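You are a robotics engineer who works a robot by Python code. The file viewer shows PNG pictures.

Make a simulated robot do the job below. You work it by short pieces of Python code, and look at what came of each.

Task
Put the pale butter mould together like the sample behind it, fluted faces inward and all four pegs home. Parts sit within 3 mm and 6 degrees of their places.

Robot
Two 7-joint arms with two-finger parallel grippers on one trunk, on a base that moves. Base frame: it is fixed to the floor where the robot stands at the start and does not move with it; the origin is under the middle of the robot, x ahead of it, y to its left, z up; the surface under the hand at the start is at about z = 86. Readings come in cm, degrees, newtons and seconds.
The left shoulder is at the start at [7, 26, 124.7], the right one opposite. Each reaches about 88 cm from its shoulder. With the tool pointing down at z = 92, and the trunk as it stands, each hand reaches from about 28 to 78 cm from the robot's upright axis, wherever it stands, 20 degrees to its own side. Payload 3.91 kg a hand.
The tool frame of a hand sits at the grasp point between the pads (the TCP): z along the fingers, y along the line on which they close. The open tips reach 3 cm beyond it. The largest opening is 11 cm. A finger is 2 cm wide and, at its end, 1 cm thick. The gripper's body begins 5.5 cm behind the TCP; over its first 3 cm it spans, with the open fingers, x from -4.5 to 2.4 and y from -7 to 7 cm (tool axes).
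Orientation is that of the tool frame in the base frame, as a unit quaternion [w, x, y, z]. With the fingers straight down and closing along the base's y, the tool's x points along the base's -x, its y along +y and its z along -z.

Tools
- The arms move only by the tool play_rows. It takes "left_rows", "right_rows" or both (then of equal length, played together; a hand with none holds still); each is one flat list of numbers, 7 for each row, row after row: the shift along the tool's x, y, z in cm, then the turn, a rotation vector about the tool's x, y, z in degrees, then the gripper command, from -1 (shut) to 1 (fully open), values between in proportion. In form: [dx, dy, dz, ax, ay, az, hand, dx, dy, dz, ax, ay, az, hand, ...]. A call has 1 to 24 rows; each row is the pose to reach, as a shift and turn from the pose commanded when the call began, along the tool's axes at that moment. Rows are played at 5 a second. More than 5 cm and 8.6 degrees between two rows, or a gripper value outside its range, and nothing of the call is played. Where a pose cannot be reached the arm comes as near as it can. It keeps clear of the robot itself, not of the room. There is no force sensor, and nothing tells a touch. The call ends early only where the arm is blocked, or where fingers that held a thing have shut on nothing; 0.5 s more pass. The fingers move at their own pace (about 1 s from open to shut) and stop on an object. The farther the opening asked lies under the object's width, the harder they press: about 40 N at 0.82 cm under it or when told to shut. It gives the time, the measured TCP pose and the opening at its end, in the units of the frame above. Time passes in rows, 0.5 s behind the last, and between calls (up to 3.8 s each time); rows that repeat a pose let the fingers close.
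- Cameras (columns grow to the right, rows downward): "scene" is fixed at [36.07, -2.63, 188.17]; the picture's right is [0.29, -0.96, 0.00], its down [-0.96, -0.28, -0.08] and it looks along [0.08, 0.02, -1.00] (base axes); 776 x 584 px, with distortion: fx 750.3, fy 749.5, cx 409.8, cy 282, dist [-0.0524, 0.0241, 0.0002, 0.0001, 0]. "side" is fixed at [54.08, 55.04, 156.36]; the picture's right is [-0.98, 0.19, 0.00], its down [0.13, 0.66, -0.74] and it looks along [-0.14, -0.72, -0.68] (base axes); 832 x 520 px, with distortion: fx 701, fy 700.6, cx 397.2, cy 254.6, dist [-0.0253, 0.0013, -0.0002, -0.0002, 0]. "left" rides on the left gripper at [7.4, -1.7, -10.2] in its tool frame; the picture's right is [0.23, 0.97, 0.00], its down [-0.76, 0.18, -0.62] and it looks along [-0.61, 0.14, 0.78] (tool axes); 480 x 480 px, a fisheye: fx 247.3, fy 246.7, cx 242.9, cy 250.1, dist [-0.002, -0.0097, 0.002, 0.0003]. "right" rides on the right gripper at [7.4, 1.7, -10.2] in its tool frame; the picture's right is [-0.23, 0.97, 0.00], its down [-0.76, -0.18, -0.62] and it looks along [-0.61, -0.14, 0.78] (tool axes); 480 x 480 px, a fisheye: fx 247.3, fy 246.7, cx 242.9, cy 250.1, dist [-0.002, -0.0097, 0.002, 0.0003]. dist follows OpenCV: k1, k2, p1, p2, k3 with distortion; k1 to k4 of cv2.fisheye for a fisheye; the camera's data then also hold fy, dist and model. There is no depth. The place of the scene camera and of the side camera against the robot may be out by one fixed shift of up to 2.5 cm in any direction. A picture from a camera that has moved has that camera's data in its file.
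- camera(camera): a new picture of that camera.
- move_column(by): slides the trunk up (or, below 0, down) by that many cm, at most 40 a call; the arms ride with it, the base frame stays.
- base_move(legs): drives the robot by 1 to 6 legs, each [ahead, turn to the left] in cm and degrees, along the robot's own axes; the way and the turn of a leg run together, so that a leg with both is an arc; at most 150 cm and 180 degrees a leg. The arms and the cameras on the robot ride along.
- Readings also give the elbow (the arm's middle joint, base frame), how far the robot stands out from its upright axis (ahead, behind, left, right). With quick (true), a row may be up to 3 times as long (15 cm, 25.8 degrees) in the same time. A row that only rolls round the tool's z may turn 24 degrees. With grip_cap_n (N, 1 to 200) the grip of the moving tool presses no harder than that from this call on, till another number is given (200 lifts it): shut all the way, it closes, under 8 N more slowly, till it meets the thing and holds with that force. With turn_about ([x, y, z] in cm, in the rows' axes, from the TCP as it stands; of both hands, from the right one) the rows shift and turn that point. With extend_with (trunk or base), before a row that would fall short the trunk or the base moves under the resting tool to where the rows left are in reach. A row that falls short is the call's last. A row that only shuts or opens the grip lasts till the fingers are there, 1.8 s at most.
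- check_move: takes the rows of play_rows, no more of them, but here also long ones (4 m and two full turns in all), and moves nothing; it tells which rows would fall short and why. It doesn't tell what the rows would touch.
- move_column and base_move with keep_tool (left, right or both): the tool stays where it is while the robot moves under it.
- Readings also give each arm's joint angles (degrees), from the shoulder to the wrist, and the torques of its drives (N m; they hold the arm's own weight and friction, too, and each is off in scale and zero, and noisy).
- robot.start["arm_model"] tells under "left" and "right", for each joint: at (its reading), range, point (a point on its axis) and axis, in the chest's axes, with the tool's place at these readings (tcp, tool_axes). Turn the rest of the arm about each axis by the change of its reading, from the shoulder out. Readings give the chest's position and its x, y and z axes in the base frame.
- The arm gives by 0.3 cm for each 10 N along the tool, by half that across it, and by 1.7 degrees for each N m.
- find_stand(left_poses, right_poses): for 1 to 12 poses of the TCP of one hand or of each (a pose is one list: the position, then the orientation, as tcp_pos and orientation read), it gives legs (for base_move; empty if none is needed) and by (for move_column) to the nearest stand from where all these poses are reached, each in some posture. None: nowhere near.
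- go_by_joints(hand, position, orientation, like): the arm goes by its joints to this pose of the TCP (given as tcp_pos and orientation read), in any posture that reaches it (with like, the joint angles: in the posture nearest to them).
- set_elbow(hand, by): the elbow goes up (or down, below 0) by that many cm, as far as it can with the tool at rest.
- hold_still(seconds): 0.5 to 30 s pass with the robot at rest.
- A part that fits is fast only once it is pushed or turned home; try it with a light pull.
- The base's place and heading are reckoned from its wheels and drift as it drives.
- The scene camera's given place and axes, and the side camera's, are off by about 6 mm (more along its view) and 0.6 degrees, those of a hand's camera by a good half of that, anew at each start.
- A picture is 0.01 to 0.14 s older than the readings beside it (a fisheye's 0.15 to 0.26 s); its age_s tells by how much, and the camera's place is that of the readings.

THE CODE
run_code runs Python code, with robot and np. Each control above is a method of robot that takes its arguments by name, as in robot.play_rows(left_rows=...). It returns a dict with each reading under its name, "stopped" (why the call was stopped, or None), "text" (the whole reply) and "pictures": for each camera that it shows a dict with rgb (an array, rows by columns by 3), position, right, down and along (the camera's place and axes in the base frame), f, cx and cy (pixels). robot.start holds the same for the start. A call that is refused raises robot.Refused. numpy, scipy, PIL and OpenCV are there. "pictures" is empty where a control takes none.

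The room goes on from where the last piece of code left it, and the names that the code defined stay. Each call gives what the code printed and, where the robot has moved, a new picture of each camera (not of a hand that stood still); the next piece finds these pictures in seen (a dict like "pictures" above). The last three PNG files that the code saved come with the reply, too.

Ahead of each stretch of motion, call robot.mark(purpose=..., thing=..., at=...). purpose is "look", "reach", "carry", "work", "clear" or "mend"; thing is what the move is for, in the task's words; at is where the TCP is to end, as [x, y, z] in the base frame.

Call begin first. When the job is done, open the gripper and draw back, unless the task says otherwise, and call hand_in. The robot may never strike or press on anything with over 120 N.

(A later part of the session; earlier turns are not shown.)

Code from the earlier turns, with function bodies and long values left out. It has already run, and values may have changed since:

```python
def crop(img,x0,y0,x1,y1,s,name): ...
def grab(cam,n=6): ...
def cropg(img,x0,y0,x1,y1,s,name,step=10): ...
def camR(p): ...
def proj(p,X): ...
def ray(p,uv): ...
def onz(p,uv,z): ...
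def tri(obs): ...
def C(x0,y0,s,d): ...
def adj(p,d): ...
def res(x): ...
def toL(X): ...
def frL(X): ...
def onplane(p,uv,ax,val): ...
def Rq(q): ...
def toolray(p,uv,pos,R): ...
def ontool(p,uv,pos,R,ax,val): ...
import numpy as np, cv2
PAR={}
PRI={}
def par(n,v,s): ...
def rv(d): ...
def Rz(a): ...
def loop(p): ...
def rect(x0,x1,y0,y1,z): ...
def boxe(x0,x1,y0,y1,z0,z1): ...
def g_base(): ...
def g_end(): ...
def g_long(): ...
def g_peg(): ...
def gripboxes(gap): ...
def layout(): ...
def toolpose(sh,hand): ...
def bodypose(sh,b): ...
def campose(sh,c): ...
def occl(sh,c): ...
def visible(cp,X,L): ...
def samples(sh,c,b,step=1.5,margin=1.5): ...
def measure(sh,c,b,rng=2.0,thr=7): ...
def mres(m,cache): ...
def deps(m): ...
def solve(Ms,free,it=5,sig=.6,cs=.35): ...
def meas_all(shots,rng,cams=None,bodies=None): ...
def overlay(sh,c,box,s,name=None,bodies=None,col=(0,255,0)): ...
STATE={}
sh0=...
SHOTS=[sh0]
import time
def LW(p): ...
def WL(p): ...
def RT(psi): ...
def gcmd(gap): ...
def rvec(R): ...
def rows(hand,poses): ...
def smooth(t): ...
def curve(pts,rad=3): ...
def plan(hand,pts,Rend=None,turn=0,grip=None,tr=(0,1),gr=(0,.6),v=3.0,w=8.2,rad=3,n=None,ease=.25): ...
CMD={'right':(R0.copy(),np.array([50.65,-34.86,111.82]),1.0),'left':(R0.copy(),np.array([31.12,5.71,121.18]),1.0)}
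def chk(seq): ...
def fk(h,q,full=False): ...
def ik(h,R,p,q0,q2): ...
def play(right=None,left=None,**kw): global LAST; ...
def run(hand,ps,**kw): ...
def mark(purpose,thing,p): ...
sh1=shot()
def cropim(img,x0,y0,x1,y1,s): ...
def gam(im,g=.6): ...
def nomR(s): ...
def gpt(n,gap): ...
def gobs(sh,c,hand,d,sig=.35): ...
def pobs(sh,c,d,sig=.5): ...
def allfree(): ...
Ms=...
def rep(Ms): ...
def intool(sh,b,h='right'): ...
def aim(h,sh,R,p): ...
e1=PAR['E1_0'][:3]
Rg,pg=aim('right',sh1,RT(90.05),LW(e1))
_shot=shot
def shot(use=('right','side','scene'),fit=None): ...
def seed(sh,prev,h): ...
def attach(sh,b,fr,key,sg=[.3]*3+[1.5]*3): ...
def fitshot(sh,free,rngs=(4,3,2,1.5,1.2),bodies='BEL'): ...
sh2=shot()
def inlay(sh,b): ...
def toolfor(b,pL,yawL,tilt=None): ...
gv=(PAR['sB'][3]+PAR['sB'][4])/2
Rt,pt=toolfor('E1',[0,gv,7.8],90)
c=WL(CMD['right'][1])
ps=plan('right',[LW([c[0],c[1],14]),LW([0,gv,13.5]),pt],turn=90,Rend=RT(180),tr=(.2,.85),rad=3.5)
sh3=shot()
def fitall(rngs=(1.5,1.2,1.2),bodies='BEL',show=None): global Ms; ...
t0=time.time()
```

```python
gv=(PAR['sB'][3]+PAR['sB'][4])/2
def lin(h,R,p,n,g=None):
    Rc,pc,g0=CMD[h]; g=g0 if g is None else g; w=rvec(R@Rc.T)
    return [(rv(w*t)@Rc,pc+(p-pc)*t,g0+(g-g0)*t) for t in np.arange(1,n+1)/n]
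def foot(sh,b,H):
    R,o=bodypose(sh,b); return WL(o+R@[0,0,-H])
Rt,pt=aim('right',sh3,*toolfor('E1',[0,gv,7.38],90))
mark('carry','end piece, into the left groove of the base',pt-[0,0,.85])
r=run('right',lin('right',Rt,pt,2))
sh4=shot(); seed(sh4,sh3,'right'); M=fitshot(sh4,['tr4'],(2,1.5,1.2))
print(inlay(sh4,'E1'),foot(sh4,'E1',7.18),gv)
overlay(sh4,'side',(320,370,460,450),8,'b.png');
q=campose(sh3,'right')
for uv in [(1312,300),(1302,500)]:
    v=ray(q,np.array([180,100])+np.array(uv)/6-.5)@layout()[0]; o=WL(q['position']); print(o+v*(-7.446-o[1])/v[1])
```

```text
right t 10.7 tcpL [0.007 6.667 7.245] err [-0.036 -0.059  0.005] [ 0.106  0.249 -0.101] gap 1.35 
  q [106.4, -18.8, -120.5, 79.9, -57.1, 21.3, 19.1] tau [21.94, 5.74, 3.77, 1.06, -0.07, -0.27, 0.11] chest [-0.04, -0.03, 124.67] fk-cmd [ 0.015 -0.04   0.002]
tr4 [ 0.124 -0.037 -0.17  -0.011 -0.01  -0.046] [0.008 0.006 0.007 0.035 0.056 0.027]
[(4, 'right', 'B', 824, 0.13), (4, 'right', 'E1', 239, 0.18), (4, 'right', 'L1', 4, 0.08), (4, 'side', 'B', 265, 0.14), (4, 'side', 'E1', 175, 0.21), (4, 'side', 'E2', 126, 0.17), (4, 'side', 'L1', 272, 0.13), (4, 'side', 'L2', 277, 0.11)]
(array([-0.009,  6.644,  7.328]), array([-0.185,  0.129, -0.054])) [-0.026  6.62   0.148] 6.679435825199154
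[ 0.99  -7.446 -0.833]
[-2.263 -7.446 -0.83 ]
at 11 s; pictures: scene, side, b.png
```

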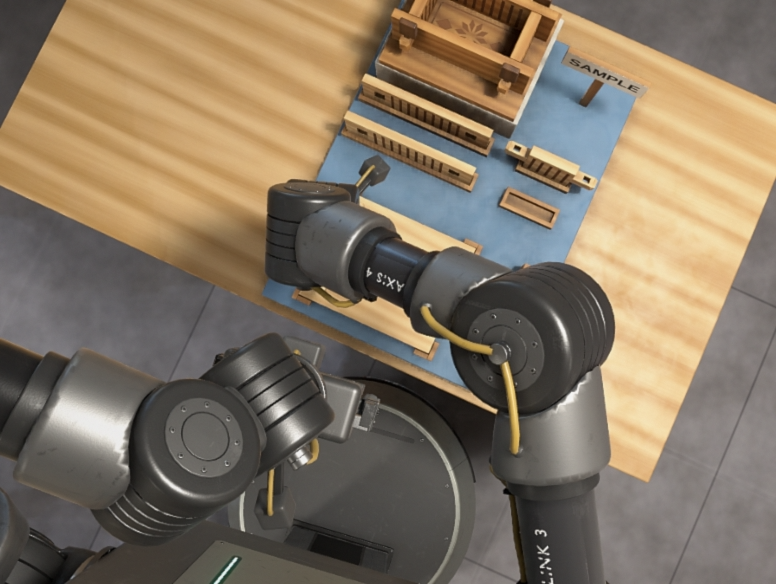

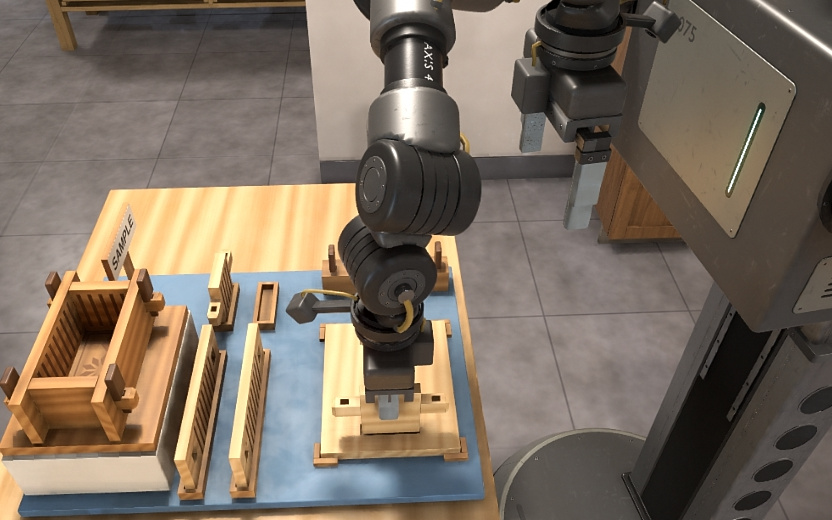

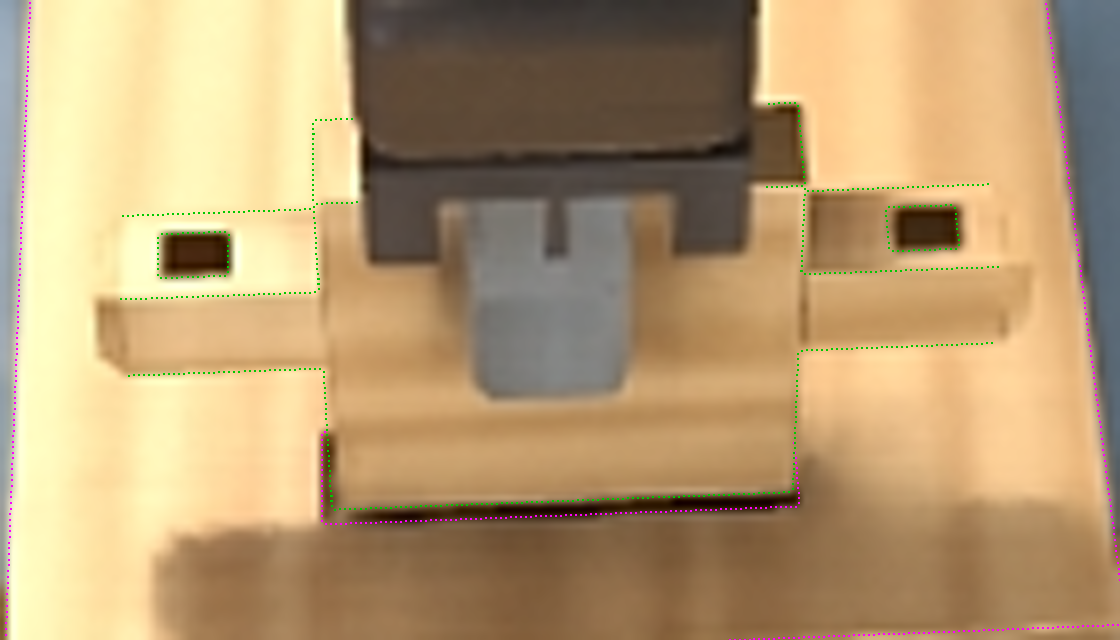

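```python
def dl(h,d): return CMD[h][1]+layout()[0]@np.asarray(d,float)
R,p,g=CMD['right']
ps=[(R,dl('right',d),g) for d in([.04,.055,-.05],[.04,.055,-.35],[.04,.05,-.7],[.04,.05,-.93])]
r=run('right',ps)
sh5=shot(); seed(sh5,sh4,'right'); M=fitshot(sh5,['tr5'],(3,2,1.5,1.2))
print(inlay(sh5,'E1'),foot(sh5,'E1',7.18),gv)
overlay(sh5,'side',(320,370,460,450),8,'b.png');
```

```text
right t 11.9 tcpL [0.005 6.748 6.355] err [-0.073 -0.023  0.045] [-0.009  0.257 -0.215] gap 1.35 
  q [103.1, -18.3, -117.7, 78.2, -61.2, 18.4, 16.6] tau [20.8, 3.97, 4.04, 1.55, 0.12, 0.29, 0.08] chest [0.08, 0.02, 124.85] fk-cmd [-0.024  0.02  -0.025]
tr5 [ 0.097 -0.084 -0.033  0.044 -0.093 -0.083] [0.008 0.006 0.008 0.039 0.056 0.029]
[(5, 'right', 'B', 855, 0.13), (5, 'right', 'E1', 212, 0.15), (5, 'side', 'B', 262, 0.3), (5, 'side', 'E1', 129, 0.29), (5, 'side', 'E2', 124, 0.16), (5, 'side', 'L1', 271, 0.13), (5, 'side', 'L2', 277, 0.11)]
(array([-0.032,  6.674,  6.574]), array([-0.233,  0.047, -0.206])) [-0.038  6.645 -0.605] 6.679435825199154
at 12 s; pictures: scene, right, side, b.png
```

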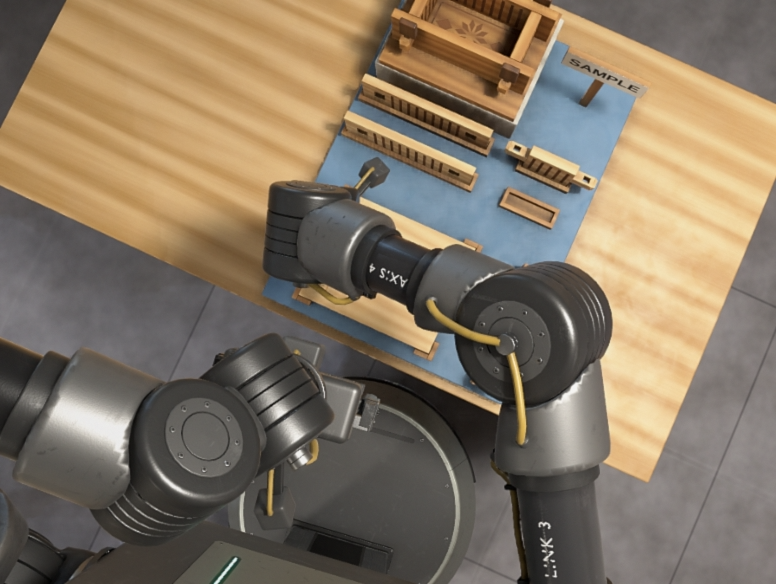

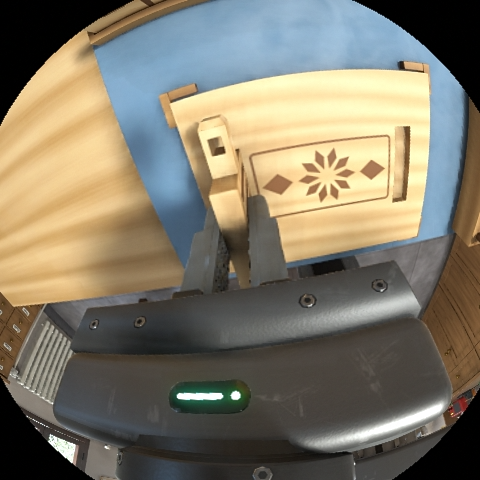

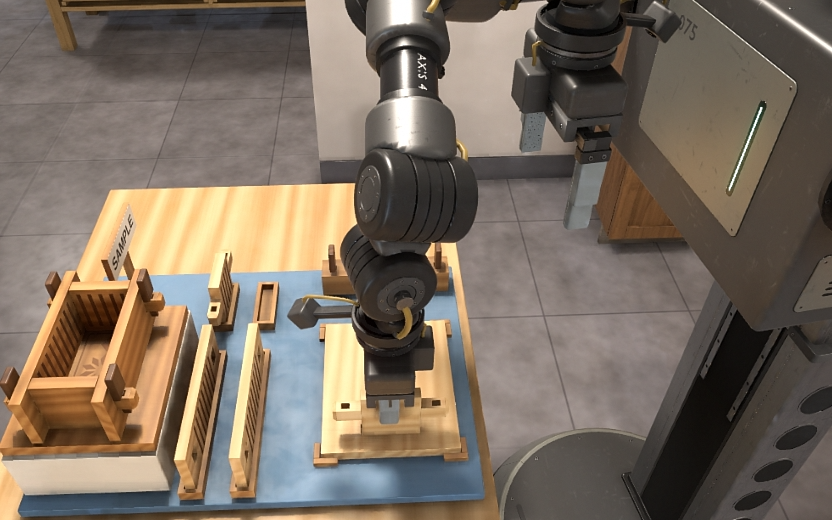

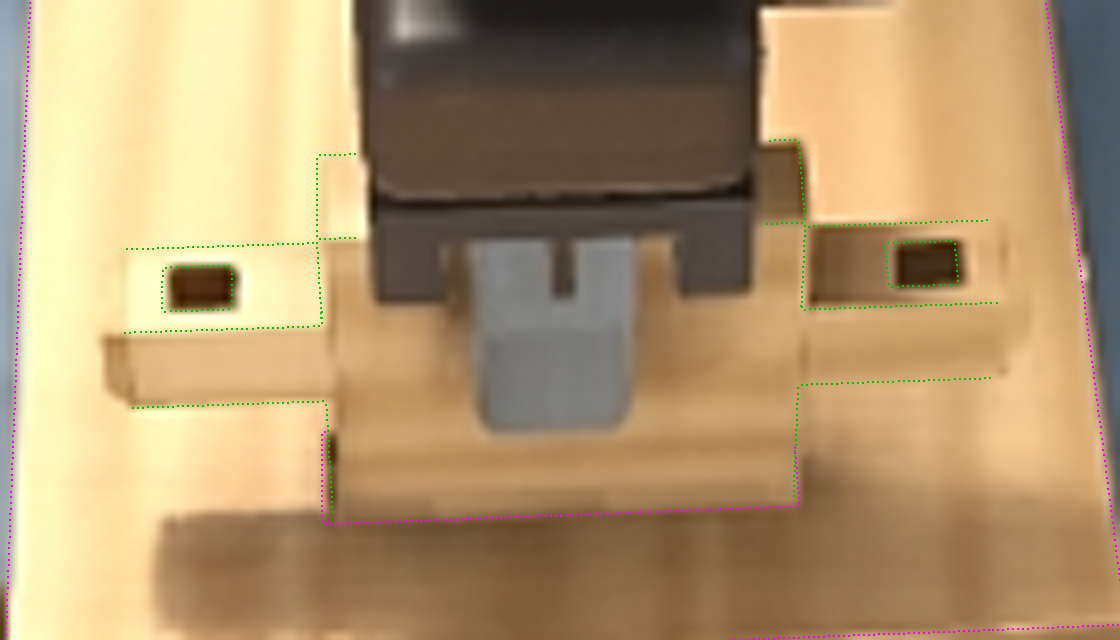

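```python
def bodypose(sh,b):
    RL,O=layout()
    if b=='B':
        d=PAR[sh.get('Bk','B_0')]; return RL@Rz(d[2]),O+RL@[d[0],d[1],0]
    fr,k,Rn=sh['state'][b]; d=PAR[k]; R=rv(d[3:])@Rn
    A,o=(RL,O) if fr=='L' else toolpose(sh,fr)
    return A@R,o+A@d[:3]
_deps=deps
def deps(m):
    D=_deps(m)
    if m['b']=='B': D.add(m['sh'].get('Bk','B_0'))
    return D
par('B_0',[0,0,0],1e-4); BK='B_0'
_shot2=shot
def shot(*a,**k):
    sh=_shot2(*a,**k); sh['Bk']=BK; return sh
def newbase(sh):
    global BK
    k='B_s%d'%sh['i']; par(k,PAR[BK],[.2,.2,.5]); BK=sh['Bk']=k; return k
def basechk(sh):
    old=sh.get('Bk','B_0'); par('Btmp',PAR[old],[.2,.2,.5]); sh['Bk']='Btmp'
    for rng in(2,1.2):
        M=meas_all([sh],rng,cams=['side'],bodies='B'); solve(M,['Btmp'],3)
    sh['Bk']=old; print('base by side cam',PAR['Btmp'],'model',PAR[old])
for s in(sh3,sh4,sh5): basechk(s)
k=newbase(sh5); M=fitshot(sh5,['tr5',k],(1.5,1.2)); print(inlay(sh5,'E1'))
R,p,g=CMD['right']; c=WL(p); e2=PAR['E2_0'][:3]
mark('clear','end piece in the left groove',p+[0,0,4])
run('right',[(R,p,gcmd(3.6))])
ps=plan('right',[LW([c[0],c[1],13]),LW([e2[0],e2[1],13]),LW([e2[0],e2[1],10.5])],turn=90,Rend=RT(270),grip=gcmd(3.8),tr=(.12,.92),rad=3)
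print(len(ps),robot.check_move(right_rows=rows('right',ps))['text'])
mark('reach','second end piece of the butter mould',LW(e2))
run('right',ps)
sh6=shot(); attach(sh5,'E1','L','E1_a'); sh6['state']['E1']=STATE['E1']; sh5['state']['E1']=sh4['state']['E1']
M=fitshot(sh6,['tr6','E1_a',BK],(5,4,3,2,1.5,1.2)); print(intool(sh6,'E2'))
overlay(sh6,'right',(0,0,480,320),3,'a.png');
```

```text
base by side cam [ 0.    -0.004 -0.017] model [0. 0. 0.]
base by side cam [ 0.003  0.003 -0.014] model [0. 0. 0.]
base by side cam [-0.031 -0.02   0.171] model [0. 0. 0.]
tr5 [ 0.039 -0.088 -0.039  0.009 -0.095  0.105] [0.009 0.008 0.009 0.043 0.055 0.062]
B_s5 [-0.033 -0.018  0.199] [0.007 0.008 0.061]
[(5, 'right', 'B', 855, 0.13), (5, 'right', 'E1', 212, 0.15), (5, 'side', 'B', 262, 0.13), (5, 'side', 'E1', 128, 0.22), (5, 'side', 'E2', 124, 0.16), (5, 'side', 'L1', 271, 0.13), (5, 'side', 'L2', 277, 0.11)]
(array([-0.088,  6.662,  6.568]), array([-0.267,  0.039, -0.017]))
right t 12.7 tcpL [0.055 6.755 6.285] err [-0.023 -0.023 -0.025] [ 0.106  0.249 -0.215] gap 3.53 
  q [103.1, -18.2, -117.7, 78.4, -61.2, 18.3, 16.7] tau [21.0, 4.09, 3.9, 1.1, -0.02, -0.14, 0.09] chest [0.09, 0.01, 124.84] fk-cmd [-0.048 -0.058 -0.046]
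16 every row is in reach
right t 16.4 tcpL [ 21.294 -14.211  10.485] err [-0.116 -0.274 -0.015] [ 0.398 -0.11  -0.026] gap 3.88 
  q [104.0, 3.2, -127.2, 58.2, -64.8, 30.7, -114.2] tau [27.5, 1.56, 3.03, 0.51, 0.12, -0.32, 0.11] chest [0.04, 0.03, 124.73] fk-cmd [-0.146 -0.231  0.169]
tr6 [-0.046  0.006 -0.057 -0.182  0.253 -0.044] [0.005 0.013 0.022 0.079 0.041 0.021]
E1_a [-0.131  6.663  6.602  0.168 -0.477  0.437] [0.021 0.124 0.17  0.317 0.406 0.309]
B_s5 [-0.037 -0.006  0.115] [0.005 0.005 0.045]
[(6, 'right', 'B', 264, 0.12), (6, 'right', 'E2', 278, 0.27), (6, 'right', 'L1', 130, 0.2), (6, 'right', 'L2', 95, 0.13), (6, 'side', 'B', 539, 0.14), (6, 'side', 'E1', 203, 0.19), (6, 'side', 'E2', 113, 0.15), (6, 'side', 'L1', 272, 0.13), (6, 'side', 'L2', 275, 0.12)]
(array([[ 0.   ,  1.   ,  0.003],
       [ 1.   , -0.   , -0.009],
       [-0.009,  0.003, -1.   ]]), array([0.275, 0.135, 4.306]))
at 16 s; pictures: scene, right, side, a.png
```

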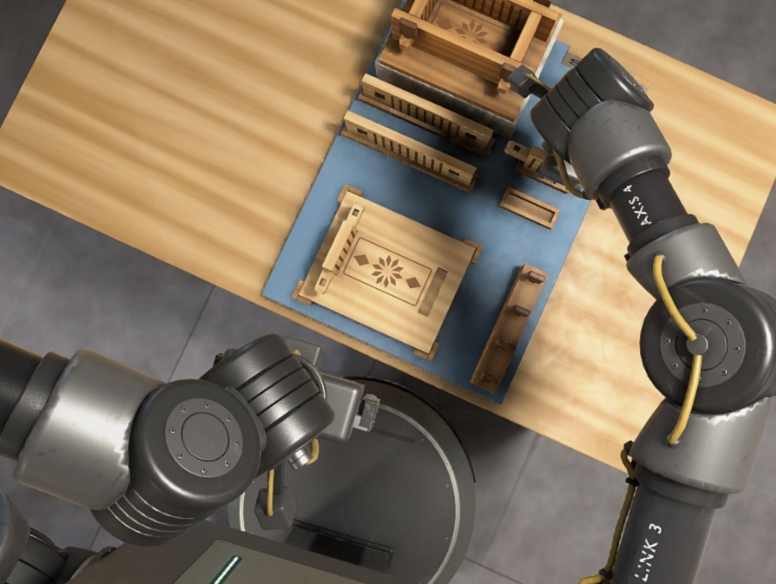

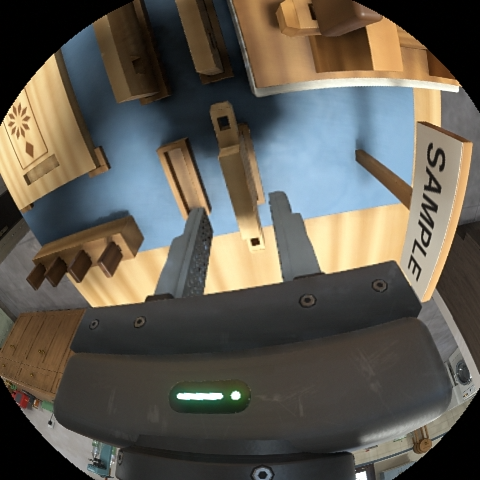

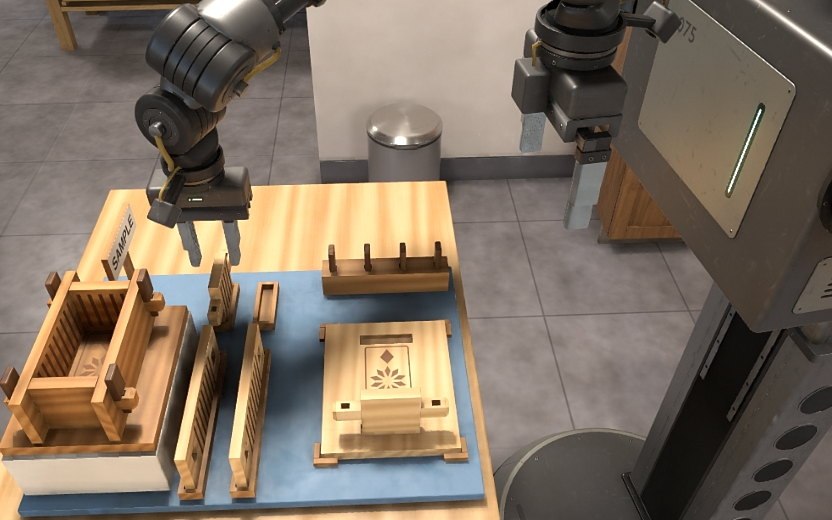

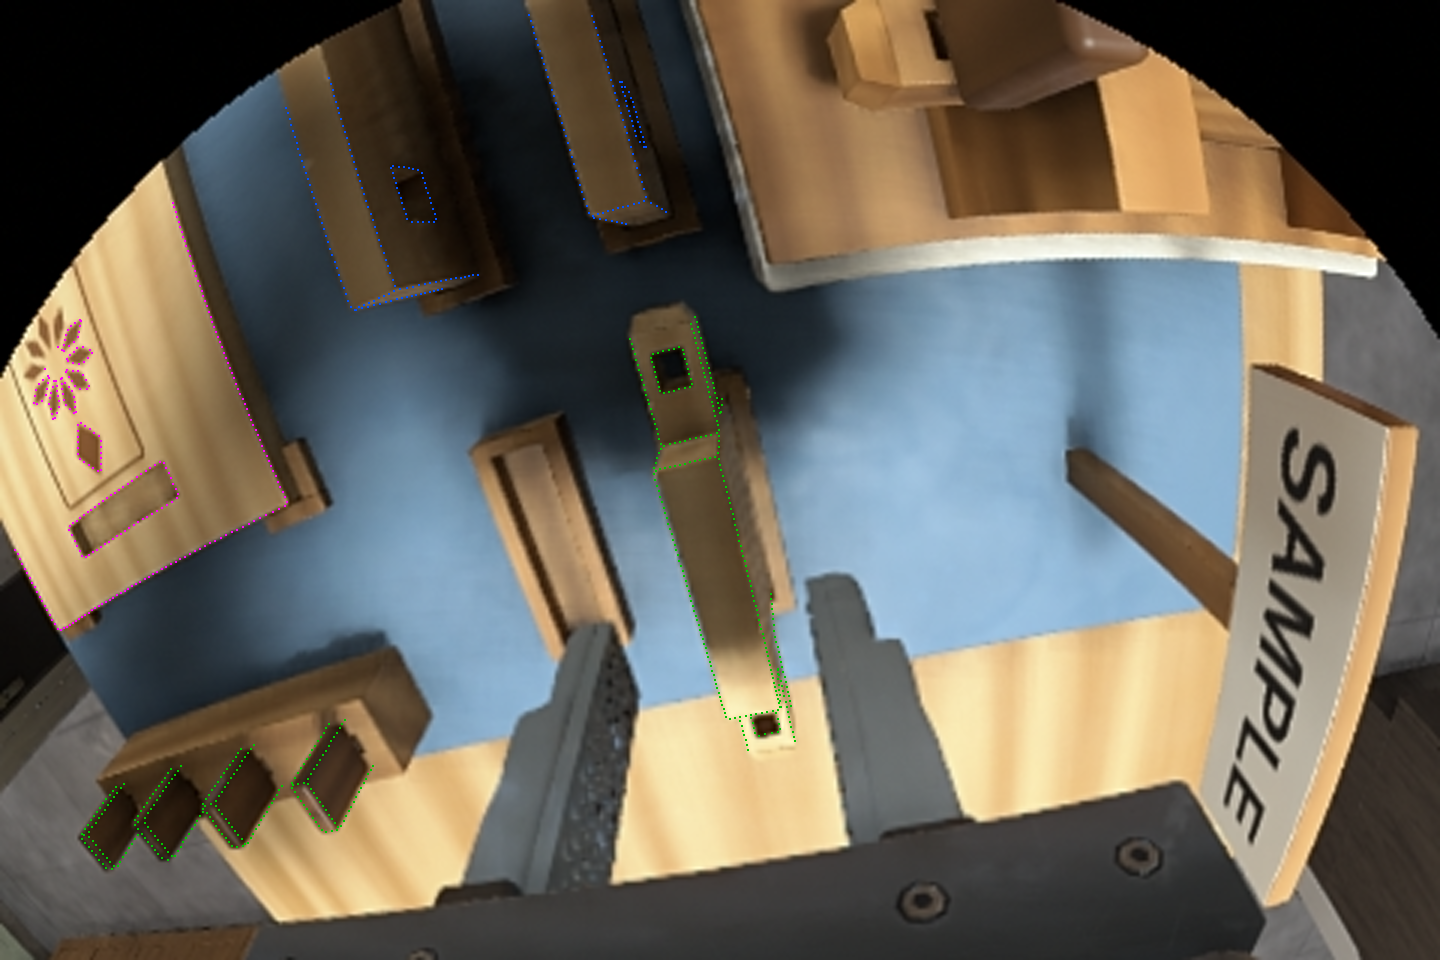

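```python
r=robot.camera(camera='right'); print({k:v for k,v in r.items() if k!='pictures'})
sh7=shot(fit=['right','side','scene']); PAR['tr7'][:]=PAR['tr6']; sh7['skip']=[('scene',b) for b in('E2','L1','L2')]
M=fitshot(sh7,['tr7','E1_a',BK],(3,2,1.5,1.2)); print(intool(sh7,'E2'))
print(sh6['pics']['right']['position'],sh7['pics']['right']['position'],seen['right']['position'])
```

```text
{'stopped': None, 'text': 'taken', 'taken': ''}
tr7 [-0.047  0.003 -0.061 -0.162  0.245 -0.047] [0.005 0.013 0.022 0.077 0.04  0.02 ]
E1_a [-0.114  6.608  6.525  0.157  0.065  0.031] [0.014 0.008 0.012 0.22  0.164 0.093]
B_s5 [-0.037 -0.003  0.146] [0.004 0.004 0.034]
[(7, 'right', 'B', 264, 0.11), (7, 'right', 'E2', 278, 0.28), (7, 'right', 'L1', 130, 0.19), (7, 'right', 'L2', 94, 0.13), (7, 'side', 'B', 539, 0.14), (7, 'side', 'E1', 198, 0.18), (7, 'side', 'E2', 113, 0.14), (7, 'side', 'L1', 271, 0.14), (7, 'side', 'L2', 276, 0.12), (7, 'scene', 'B', 551, 0.09), (7, 'scene', 'E1', 153, 0.09)]
(array([[ 0.001,  1.   ,  0.003],
       [ 1.   , -0.001, -0.008],
       [-0.008,  0.003, -1.   ]]), array([0.276, 0.135, 4.302]))
[ 68.22  -7.21 109.73] [ 68.22  -7.21 109.73] [ 68.22  -7.21 109.73]
at 16 s; pictures: none, as the robot has not moved
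```

```python
SHOTS.remove(sh6) if False else None
sh6['use']=[]
Rg,pg=RT(270),LW(PAR['E2_0'][:3]+[.09,.1,.05])
ps=plan('right',[pg+[0,0,2.2],pg],Rend=Rg,grip=gcmd(3.0),v=1.6,gr=(0,1))
ps+=[(Rg,pg,gcmd(3.0)),(Rg,pg,-1.)]
r=run('right',ps)
sh8=shot(); attach(sh8,'E2','right','E2_g')
M=fitshot(sh8,['tr8','E2_g']); print(inlay(sh8,'E2'))
def fc(s,h='right'):
    A,o=toolpose(s,h); print('fit-cmd (layout axes)',(o-s['cmd_'+h][1])@layout()[0],rvec(A@s['cmd_'+h][0].T)@layout()[0])
fc(sh8)
overlay(sh8,'right',(80,40,480,300),3,'a.png');
```

```text
right t 18.8 tcpL [ 21.547 -13.8     6.315] err [0.09  0.01  0.142] [-0.162  0.012  0.049] gap 1.35 
  q [99.5, 1.7, -128.7, 55.3, -62.1, 28.7, -114.2] tau [27.46, 1.43, 2.28, 0.79, -0.07, -0.43, 0.11] chest [0.05, 0.03, 124.73] fk-cmd [-0.021  0.032  0.194]
tr8 [-0.153 -0.052 -0.121  0.337  0.148 -0.012] [0.007 0.008 0.024 0.094 0.049 0.031]
E2_g [-0.063 -0.005  0.102 -0.269  0.629  0.162] [0.015 0.011 0.038 0.188 0.327 0.124]
[(8, 'right', 'B', 173, 0.09), (8, 'right', 'E2', 197, 0.21), (8, 'right', 'L1', 130, 0.22), (8, 'right', 'L2', 99, 0.18), (8, 'side', 'B', 538, 0.14), (8, 'side', 'E1', 193, 0.17), (8, 'side', 'E2', 65, 0.14), (8, 'side', 'L1', 271, 0.13), (8, 'side', 'L2', 277, 0.11)]
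(array([ 21.398, -13.936,   6.091]), array([ 0.779, -0.086, -0.126]))
fit-cmd (layout axes) [-0.057 -0.051  0.021] [0.15  0.183 0.038]
at 19 s; pictures: scene, right, side, a.png
```

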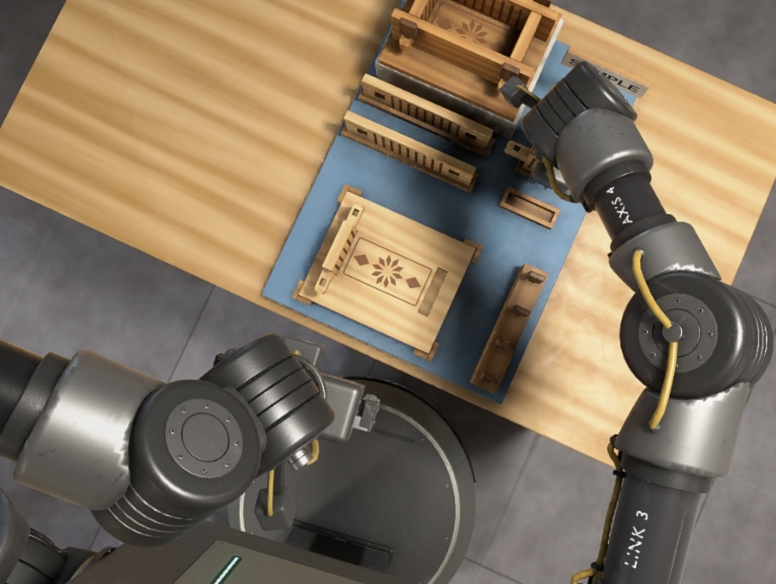

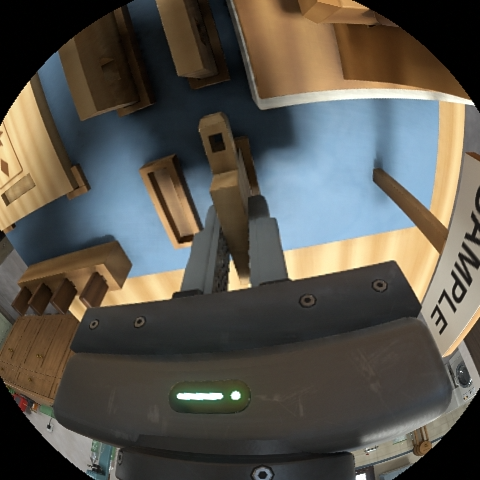

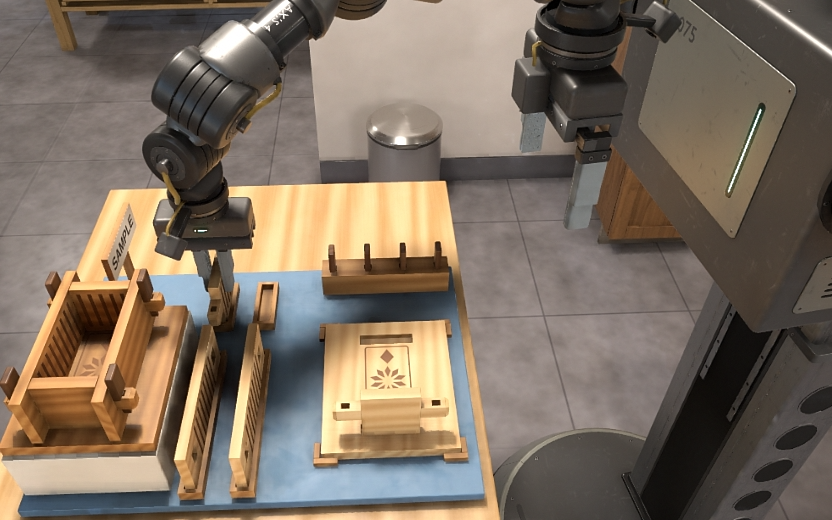

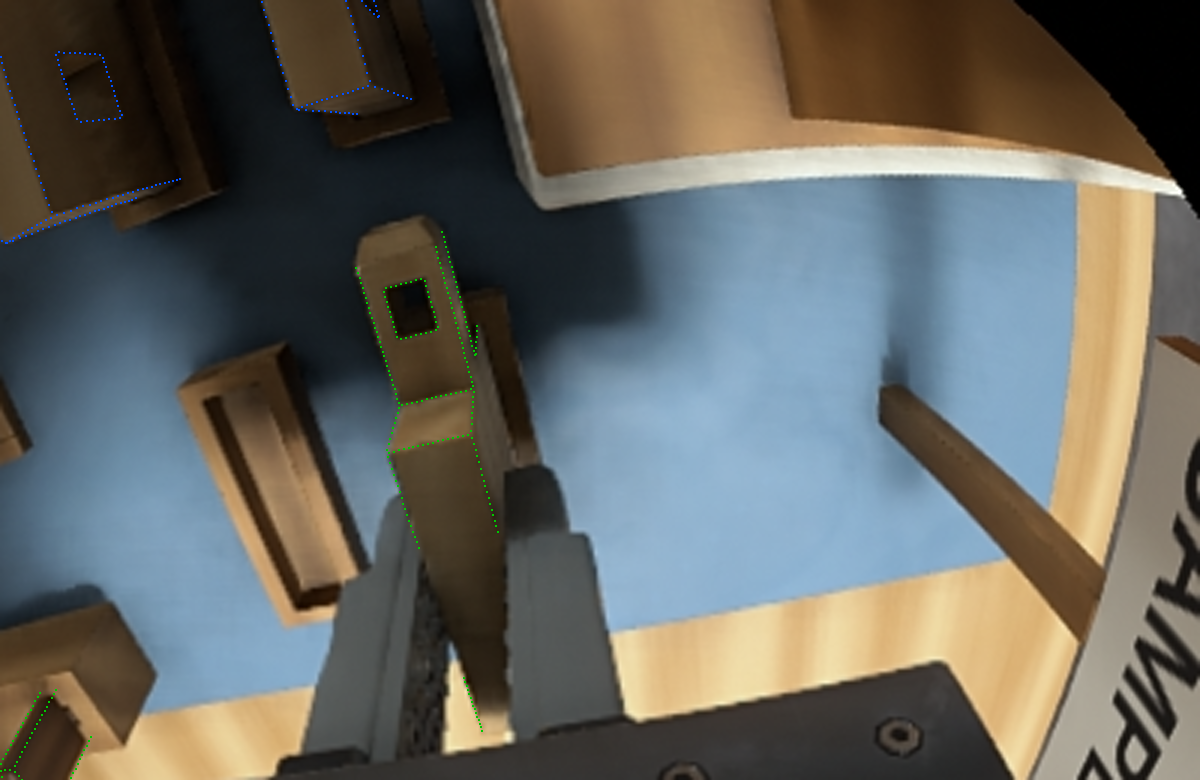

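```python
PAR['E2_g'][3:]=0; PRI['E2_g'][1][3:]=[.1,.3,.1]; PRI['E1_g'][1][3:]=[.1,.3,.1]
def BL(p): d=PAR[BK]; return Rz(d[2])@np.asarray(p,float)+[d[0],d[1],0]
Rt,pt=toolfor('E2',BL([-.05,-gv,7.75]),-90+PAR[BK][2])
c=WL(CMD['right'][1]); t=WL(pt)
ps=plan('right',[LW([c[0],c[1],14]),LW([t[0],t[1],13.5]),pt+[0,0,.5]],turn=-90,Rend=Rt,tr=(.2,.88),rad=3.5)
ps+=[(Rt,pt+[0,0,.15],-1.),(Rt,pt,-1.)]
print(len(ps),robot.check_move(right_rows=rows('right',ps))['text'])
mark('carry','second end piece, to the right groove of the base',pt-[0,0,1.2])
r=run('right',ps)
sh9=shot()
M=fitshot(sh9,['tr9','E2_g']); fc(sh9)
print(inlay(sh9,'E2'),foot(sh9,'E2',7.18),BL([0,-gv,0]))
overlay(sh9,'right',(40,40,440,300),3,'a.png');overlay(sh9,'side',(310,270,470,400),7,'b.png');
```

```text
19 every row is in reach
right t 22.9 tcpL [ 0.218 -6.723  7.845] err [ 0.217 -0.069 -0.008] [0.016 0.229 0.031] gap 1.34 
  q [102.3, 3.9, -110.5, 104.7, -68.0, 7.3, 18.0] tau [21.96, 1.81, 4.93, 2.08, 0.07, -0.22, 0.06] chest [-0.08, 0.01, 124.75] fk-cmd [ 0.049 -0.011  0.038]
tr9 [-0.15  -0.083 -0.     0.182 -0.091 -0.014] [0.009 0.013 0.015 0.09  0.053 0.03 ]
E2_g [-0.034  0.003  0.052 -0.003 -0.259  0.023] [0.007 0.005 0.013 0.074 0.114 0.068]
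[(9, 'right', 'B', 593, 0.12), (9, 'right', 'E1', 270, 0.18), (9, 'right', 'E2', 239, 0.24), (9, 'side', 'B', 466, 0.17), (9, 'side', 'E1', 189, 0.18), (9, 'side', 'E2', 176, 0.2), (9, 'side', 'L1', 271, 0.13), (9, 'side', 'L2', 276, 0.12)]
fit-cmd (layout axes) [ 0.088 -0.14  -0.008] [0.176 0.165 0.018]
(array([ 0.047, -6.83 ,  7.793]), array([0.173, 0.423, 0.142])) [-0.006 -6.808  0.613] [-0.02  -6.682  0.   ]
at 23 s; pictures: scene, right, side, a.png, b.png
```

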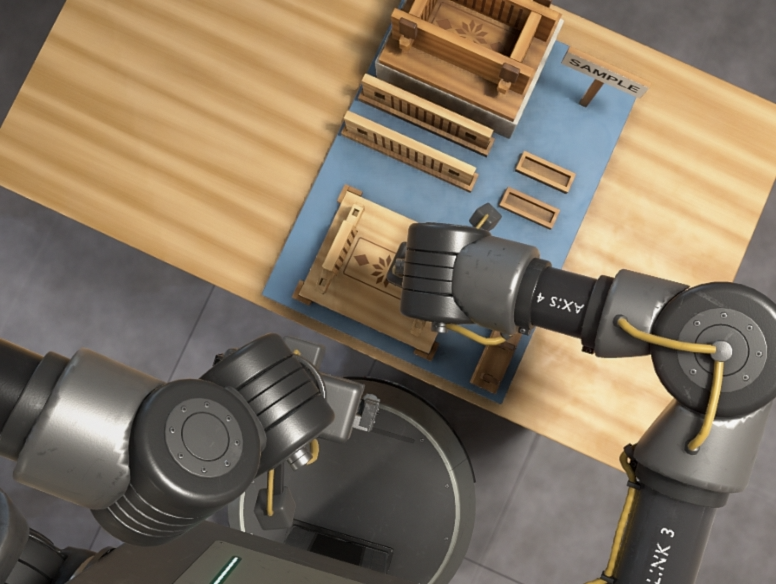

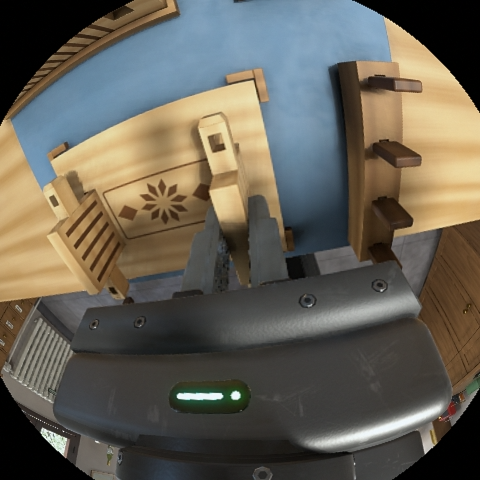

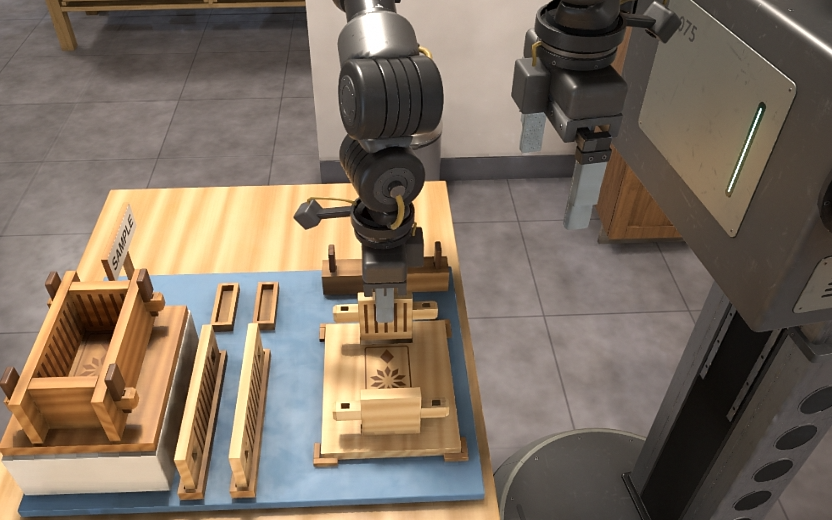

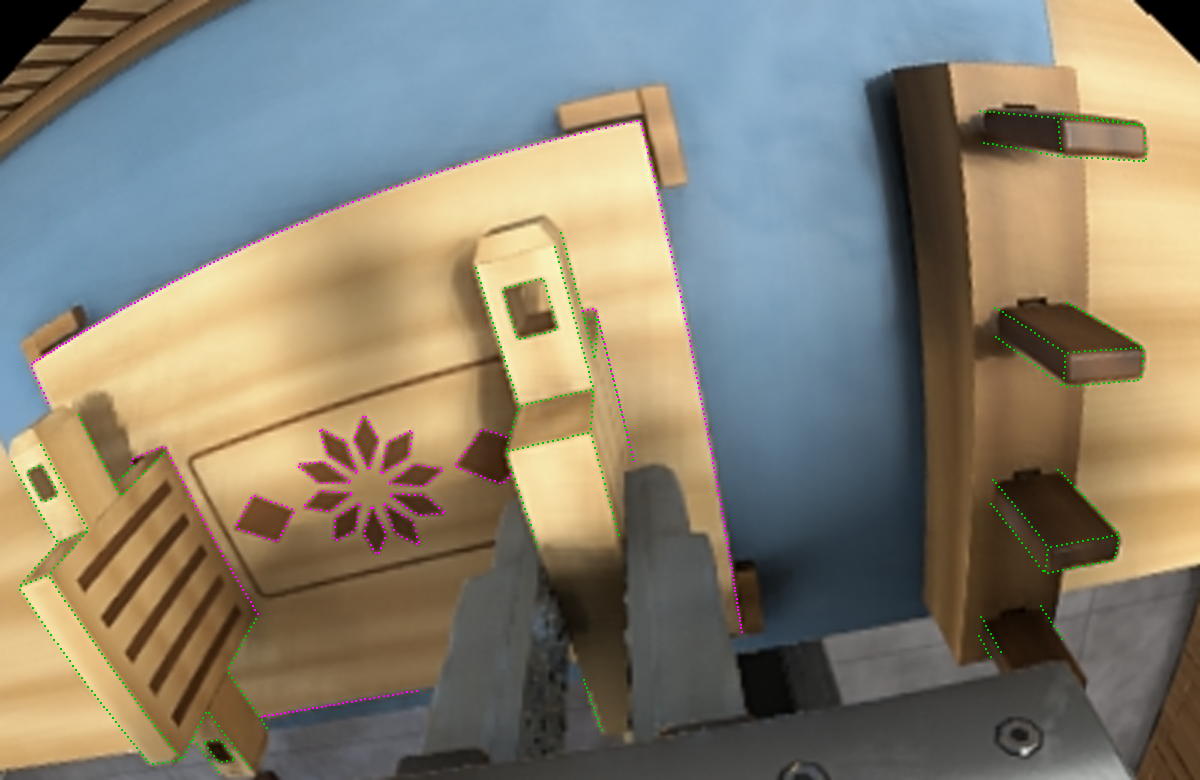

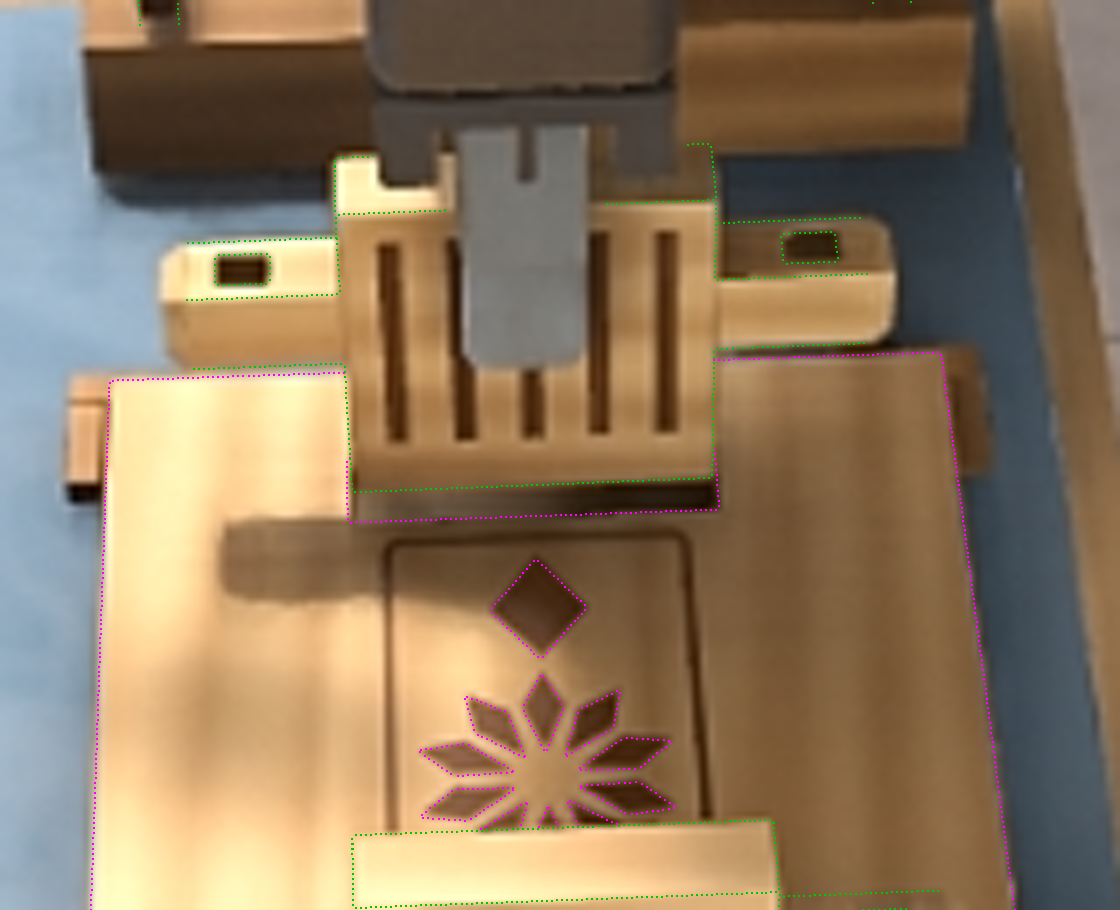

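```python
Rt,pt=aim('right',sh9,*toolfor('E2',BL([-.02,-gv+.02,7.33]),-90+PAR[BK][2]))
r=run('right',lin('right',Rt,pt,2))
sh10=shot(); seed(sh10,sh9,'right'); M=fitshot(sh10,['tr10'],(2,1.5,1.2)); fc(sh10)
print(inlay(sh10,'E2'),foot(sh10,'E2',7.18),BL([0,-gv,0]))
overlay(sh10,'side',(310,270,470,400),7,'b.png');
```

```text
right t 23.8 tcpL [-0.16  -6.627  7.355] err [-0.08  -0.097 -0.035] [-0.135  0.075 -0.088] gap 1.34 
  q [101.9, 3.3, -110.8, 104.7, -68.1, 6.3, 18.6] tau [22.23, 2.27, 4.9, 2.37, -0.05, -0.14, 0.13] chest [-0.09, 0.0, 124.75] fk-cmd [ 0.035 -0.031  0.055]
tr10 [ 0.11   0.046 -0.008  0.477  0.001  0.126] [0.008 0.012 0.012 0.083 0.051 0.029]
[(10, 'right', 'B', 622, 0.14), (10, 'right', 'E1', 284, 0.15), (10, 'right', 'E2', 255, 0.22), (10, 'side', 'B', 433, 0.18), (10, 'side', 'E1', 191, 0.18), (10, 'side', 'E2', 183, 0.19), (10, 'side', 'L1', 272, 0.13), (10, 'side', 'L2', 276, 0.11)]
fit-cmd (layout axes) [ 0.036 -0.047 -0.042] [0.327 0.125 0.038]
(array([-0.092, -6.569,  7.295]), array([ 0.151, -0.04 ,  0.165])) [-0.087 -6.55   0.115] [-0.02  -6.682  0.   ]
at 24 s; pictures: scene, right, side, b.png
```

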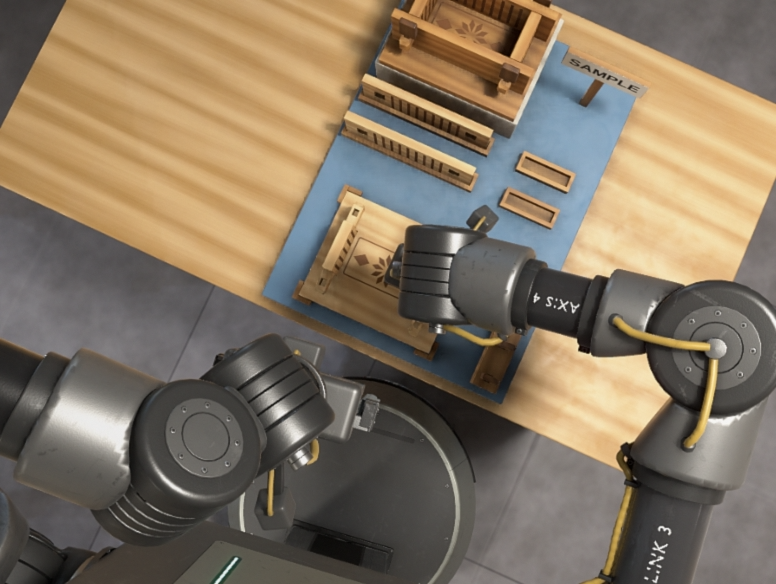

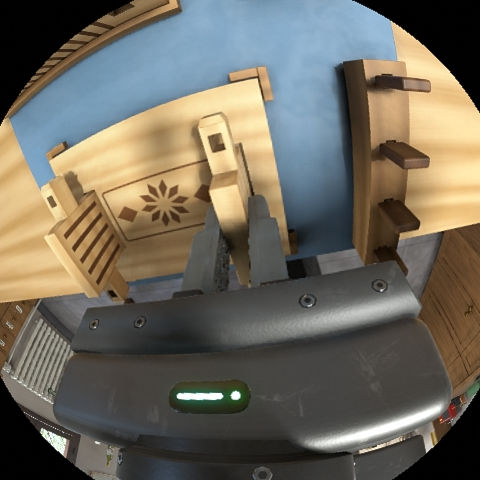

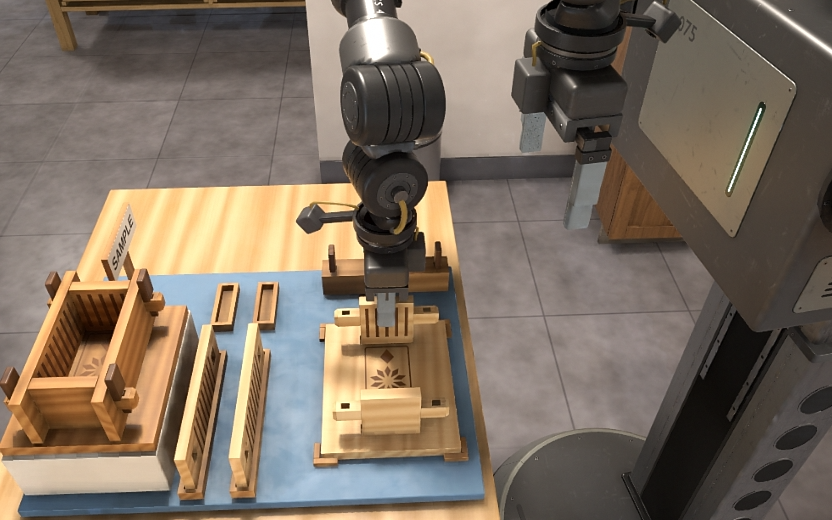

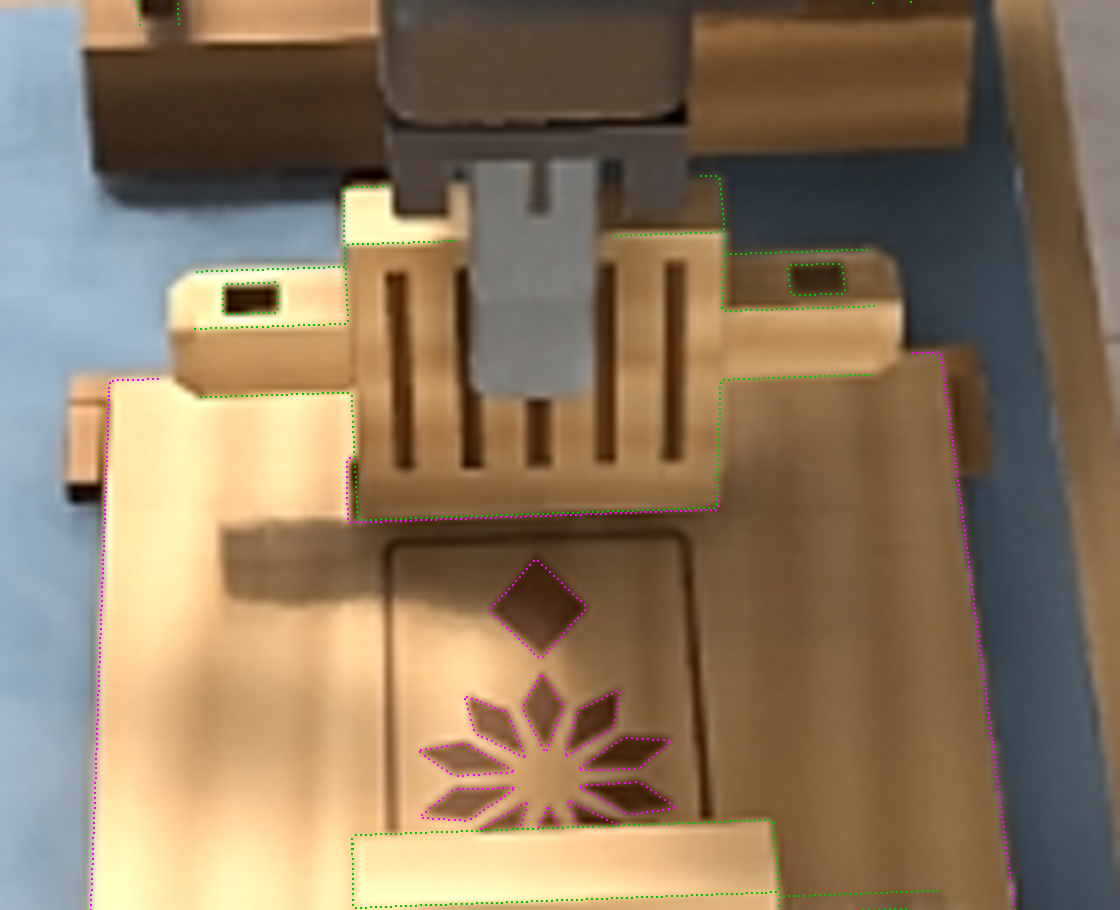

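```python
R,p,g=CMD['right']
ps=[(R,dl('right',d),g) for d in([.05,-.12,0],[.05,-.12,-.08],[.05,-.12,-.3])]
r=run('right',ps)
sh11=shot(); seed(sh11,sh10,'right'); M=fitshot(sh11,['tr11'],(2,1.5,1.2)); fc(sh11)
print(inlay(sh11,'E2'),foot(sh11,'E2',7.18),BL([0,-gv,0])); basechk(sh11)
overlay(sh11,'side',(310,270,470,400),7,'b.png');
```

```text
right t 24.6 tcpL [ 0.204 -6.563  7.145] err [0.257 0.039 0.055] [-0.135  0.075 -0.088] gap 1.34 
  q [101.6, 3.4, -111.1, 104.5, -67.9, 5.9, 18.3] tau [22.33, 1.36, 4.9, 2.25, -0.01, -0.26, 0.14] chest [-0.08, 0.01, 124.75] fk-cmd [ 0.135 -0.015  0.049]
tr11 [-0.144 -0.166  0.032  0.237 -0.128  0.068] [0.008 0.012 0.013 0.085 0.049 0.029]
[(11, 'right', 'B', 608, 0.12), (11, 'right', 'E1', 276, 0.17), (11, 'right', 'E2', 219, 0.24), (11, 'side', 'B', 434, 0.19), (11, 'side', 'E1', 192, 0.19), (11, 'side', 'E2', 150, 0.18), (11, 'side', 'L1', 271, 0.13), (11, 'side', 'L2', 276, 0.11)]
fit-cmd (layout axes) [ 0.131 -0.11   0.088] [ 0.109 -0.038 -0.02 ]
(array([ 0.053, -6.752,  7.125]), array([-0.068, -0.202,  0.108])) [ 0.078 -6.76  -0.055] [-0.02  -6.682  0.   ]
base by side cam [-0.045 -0.038  0.136] model [-0.037 -0.003  0.146]
at 25 s; pictures: scene, right, side, b.png
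```

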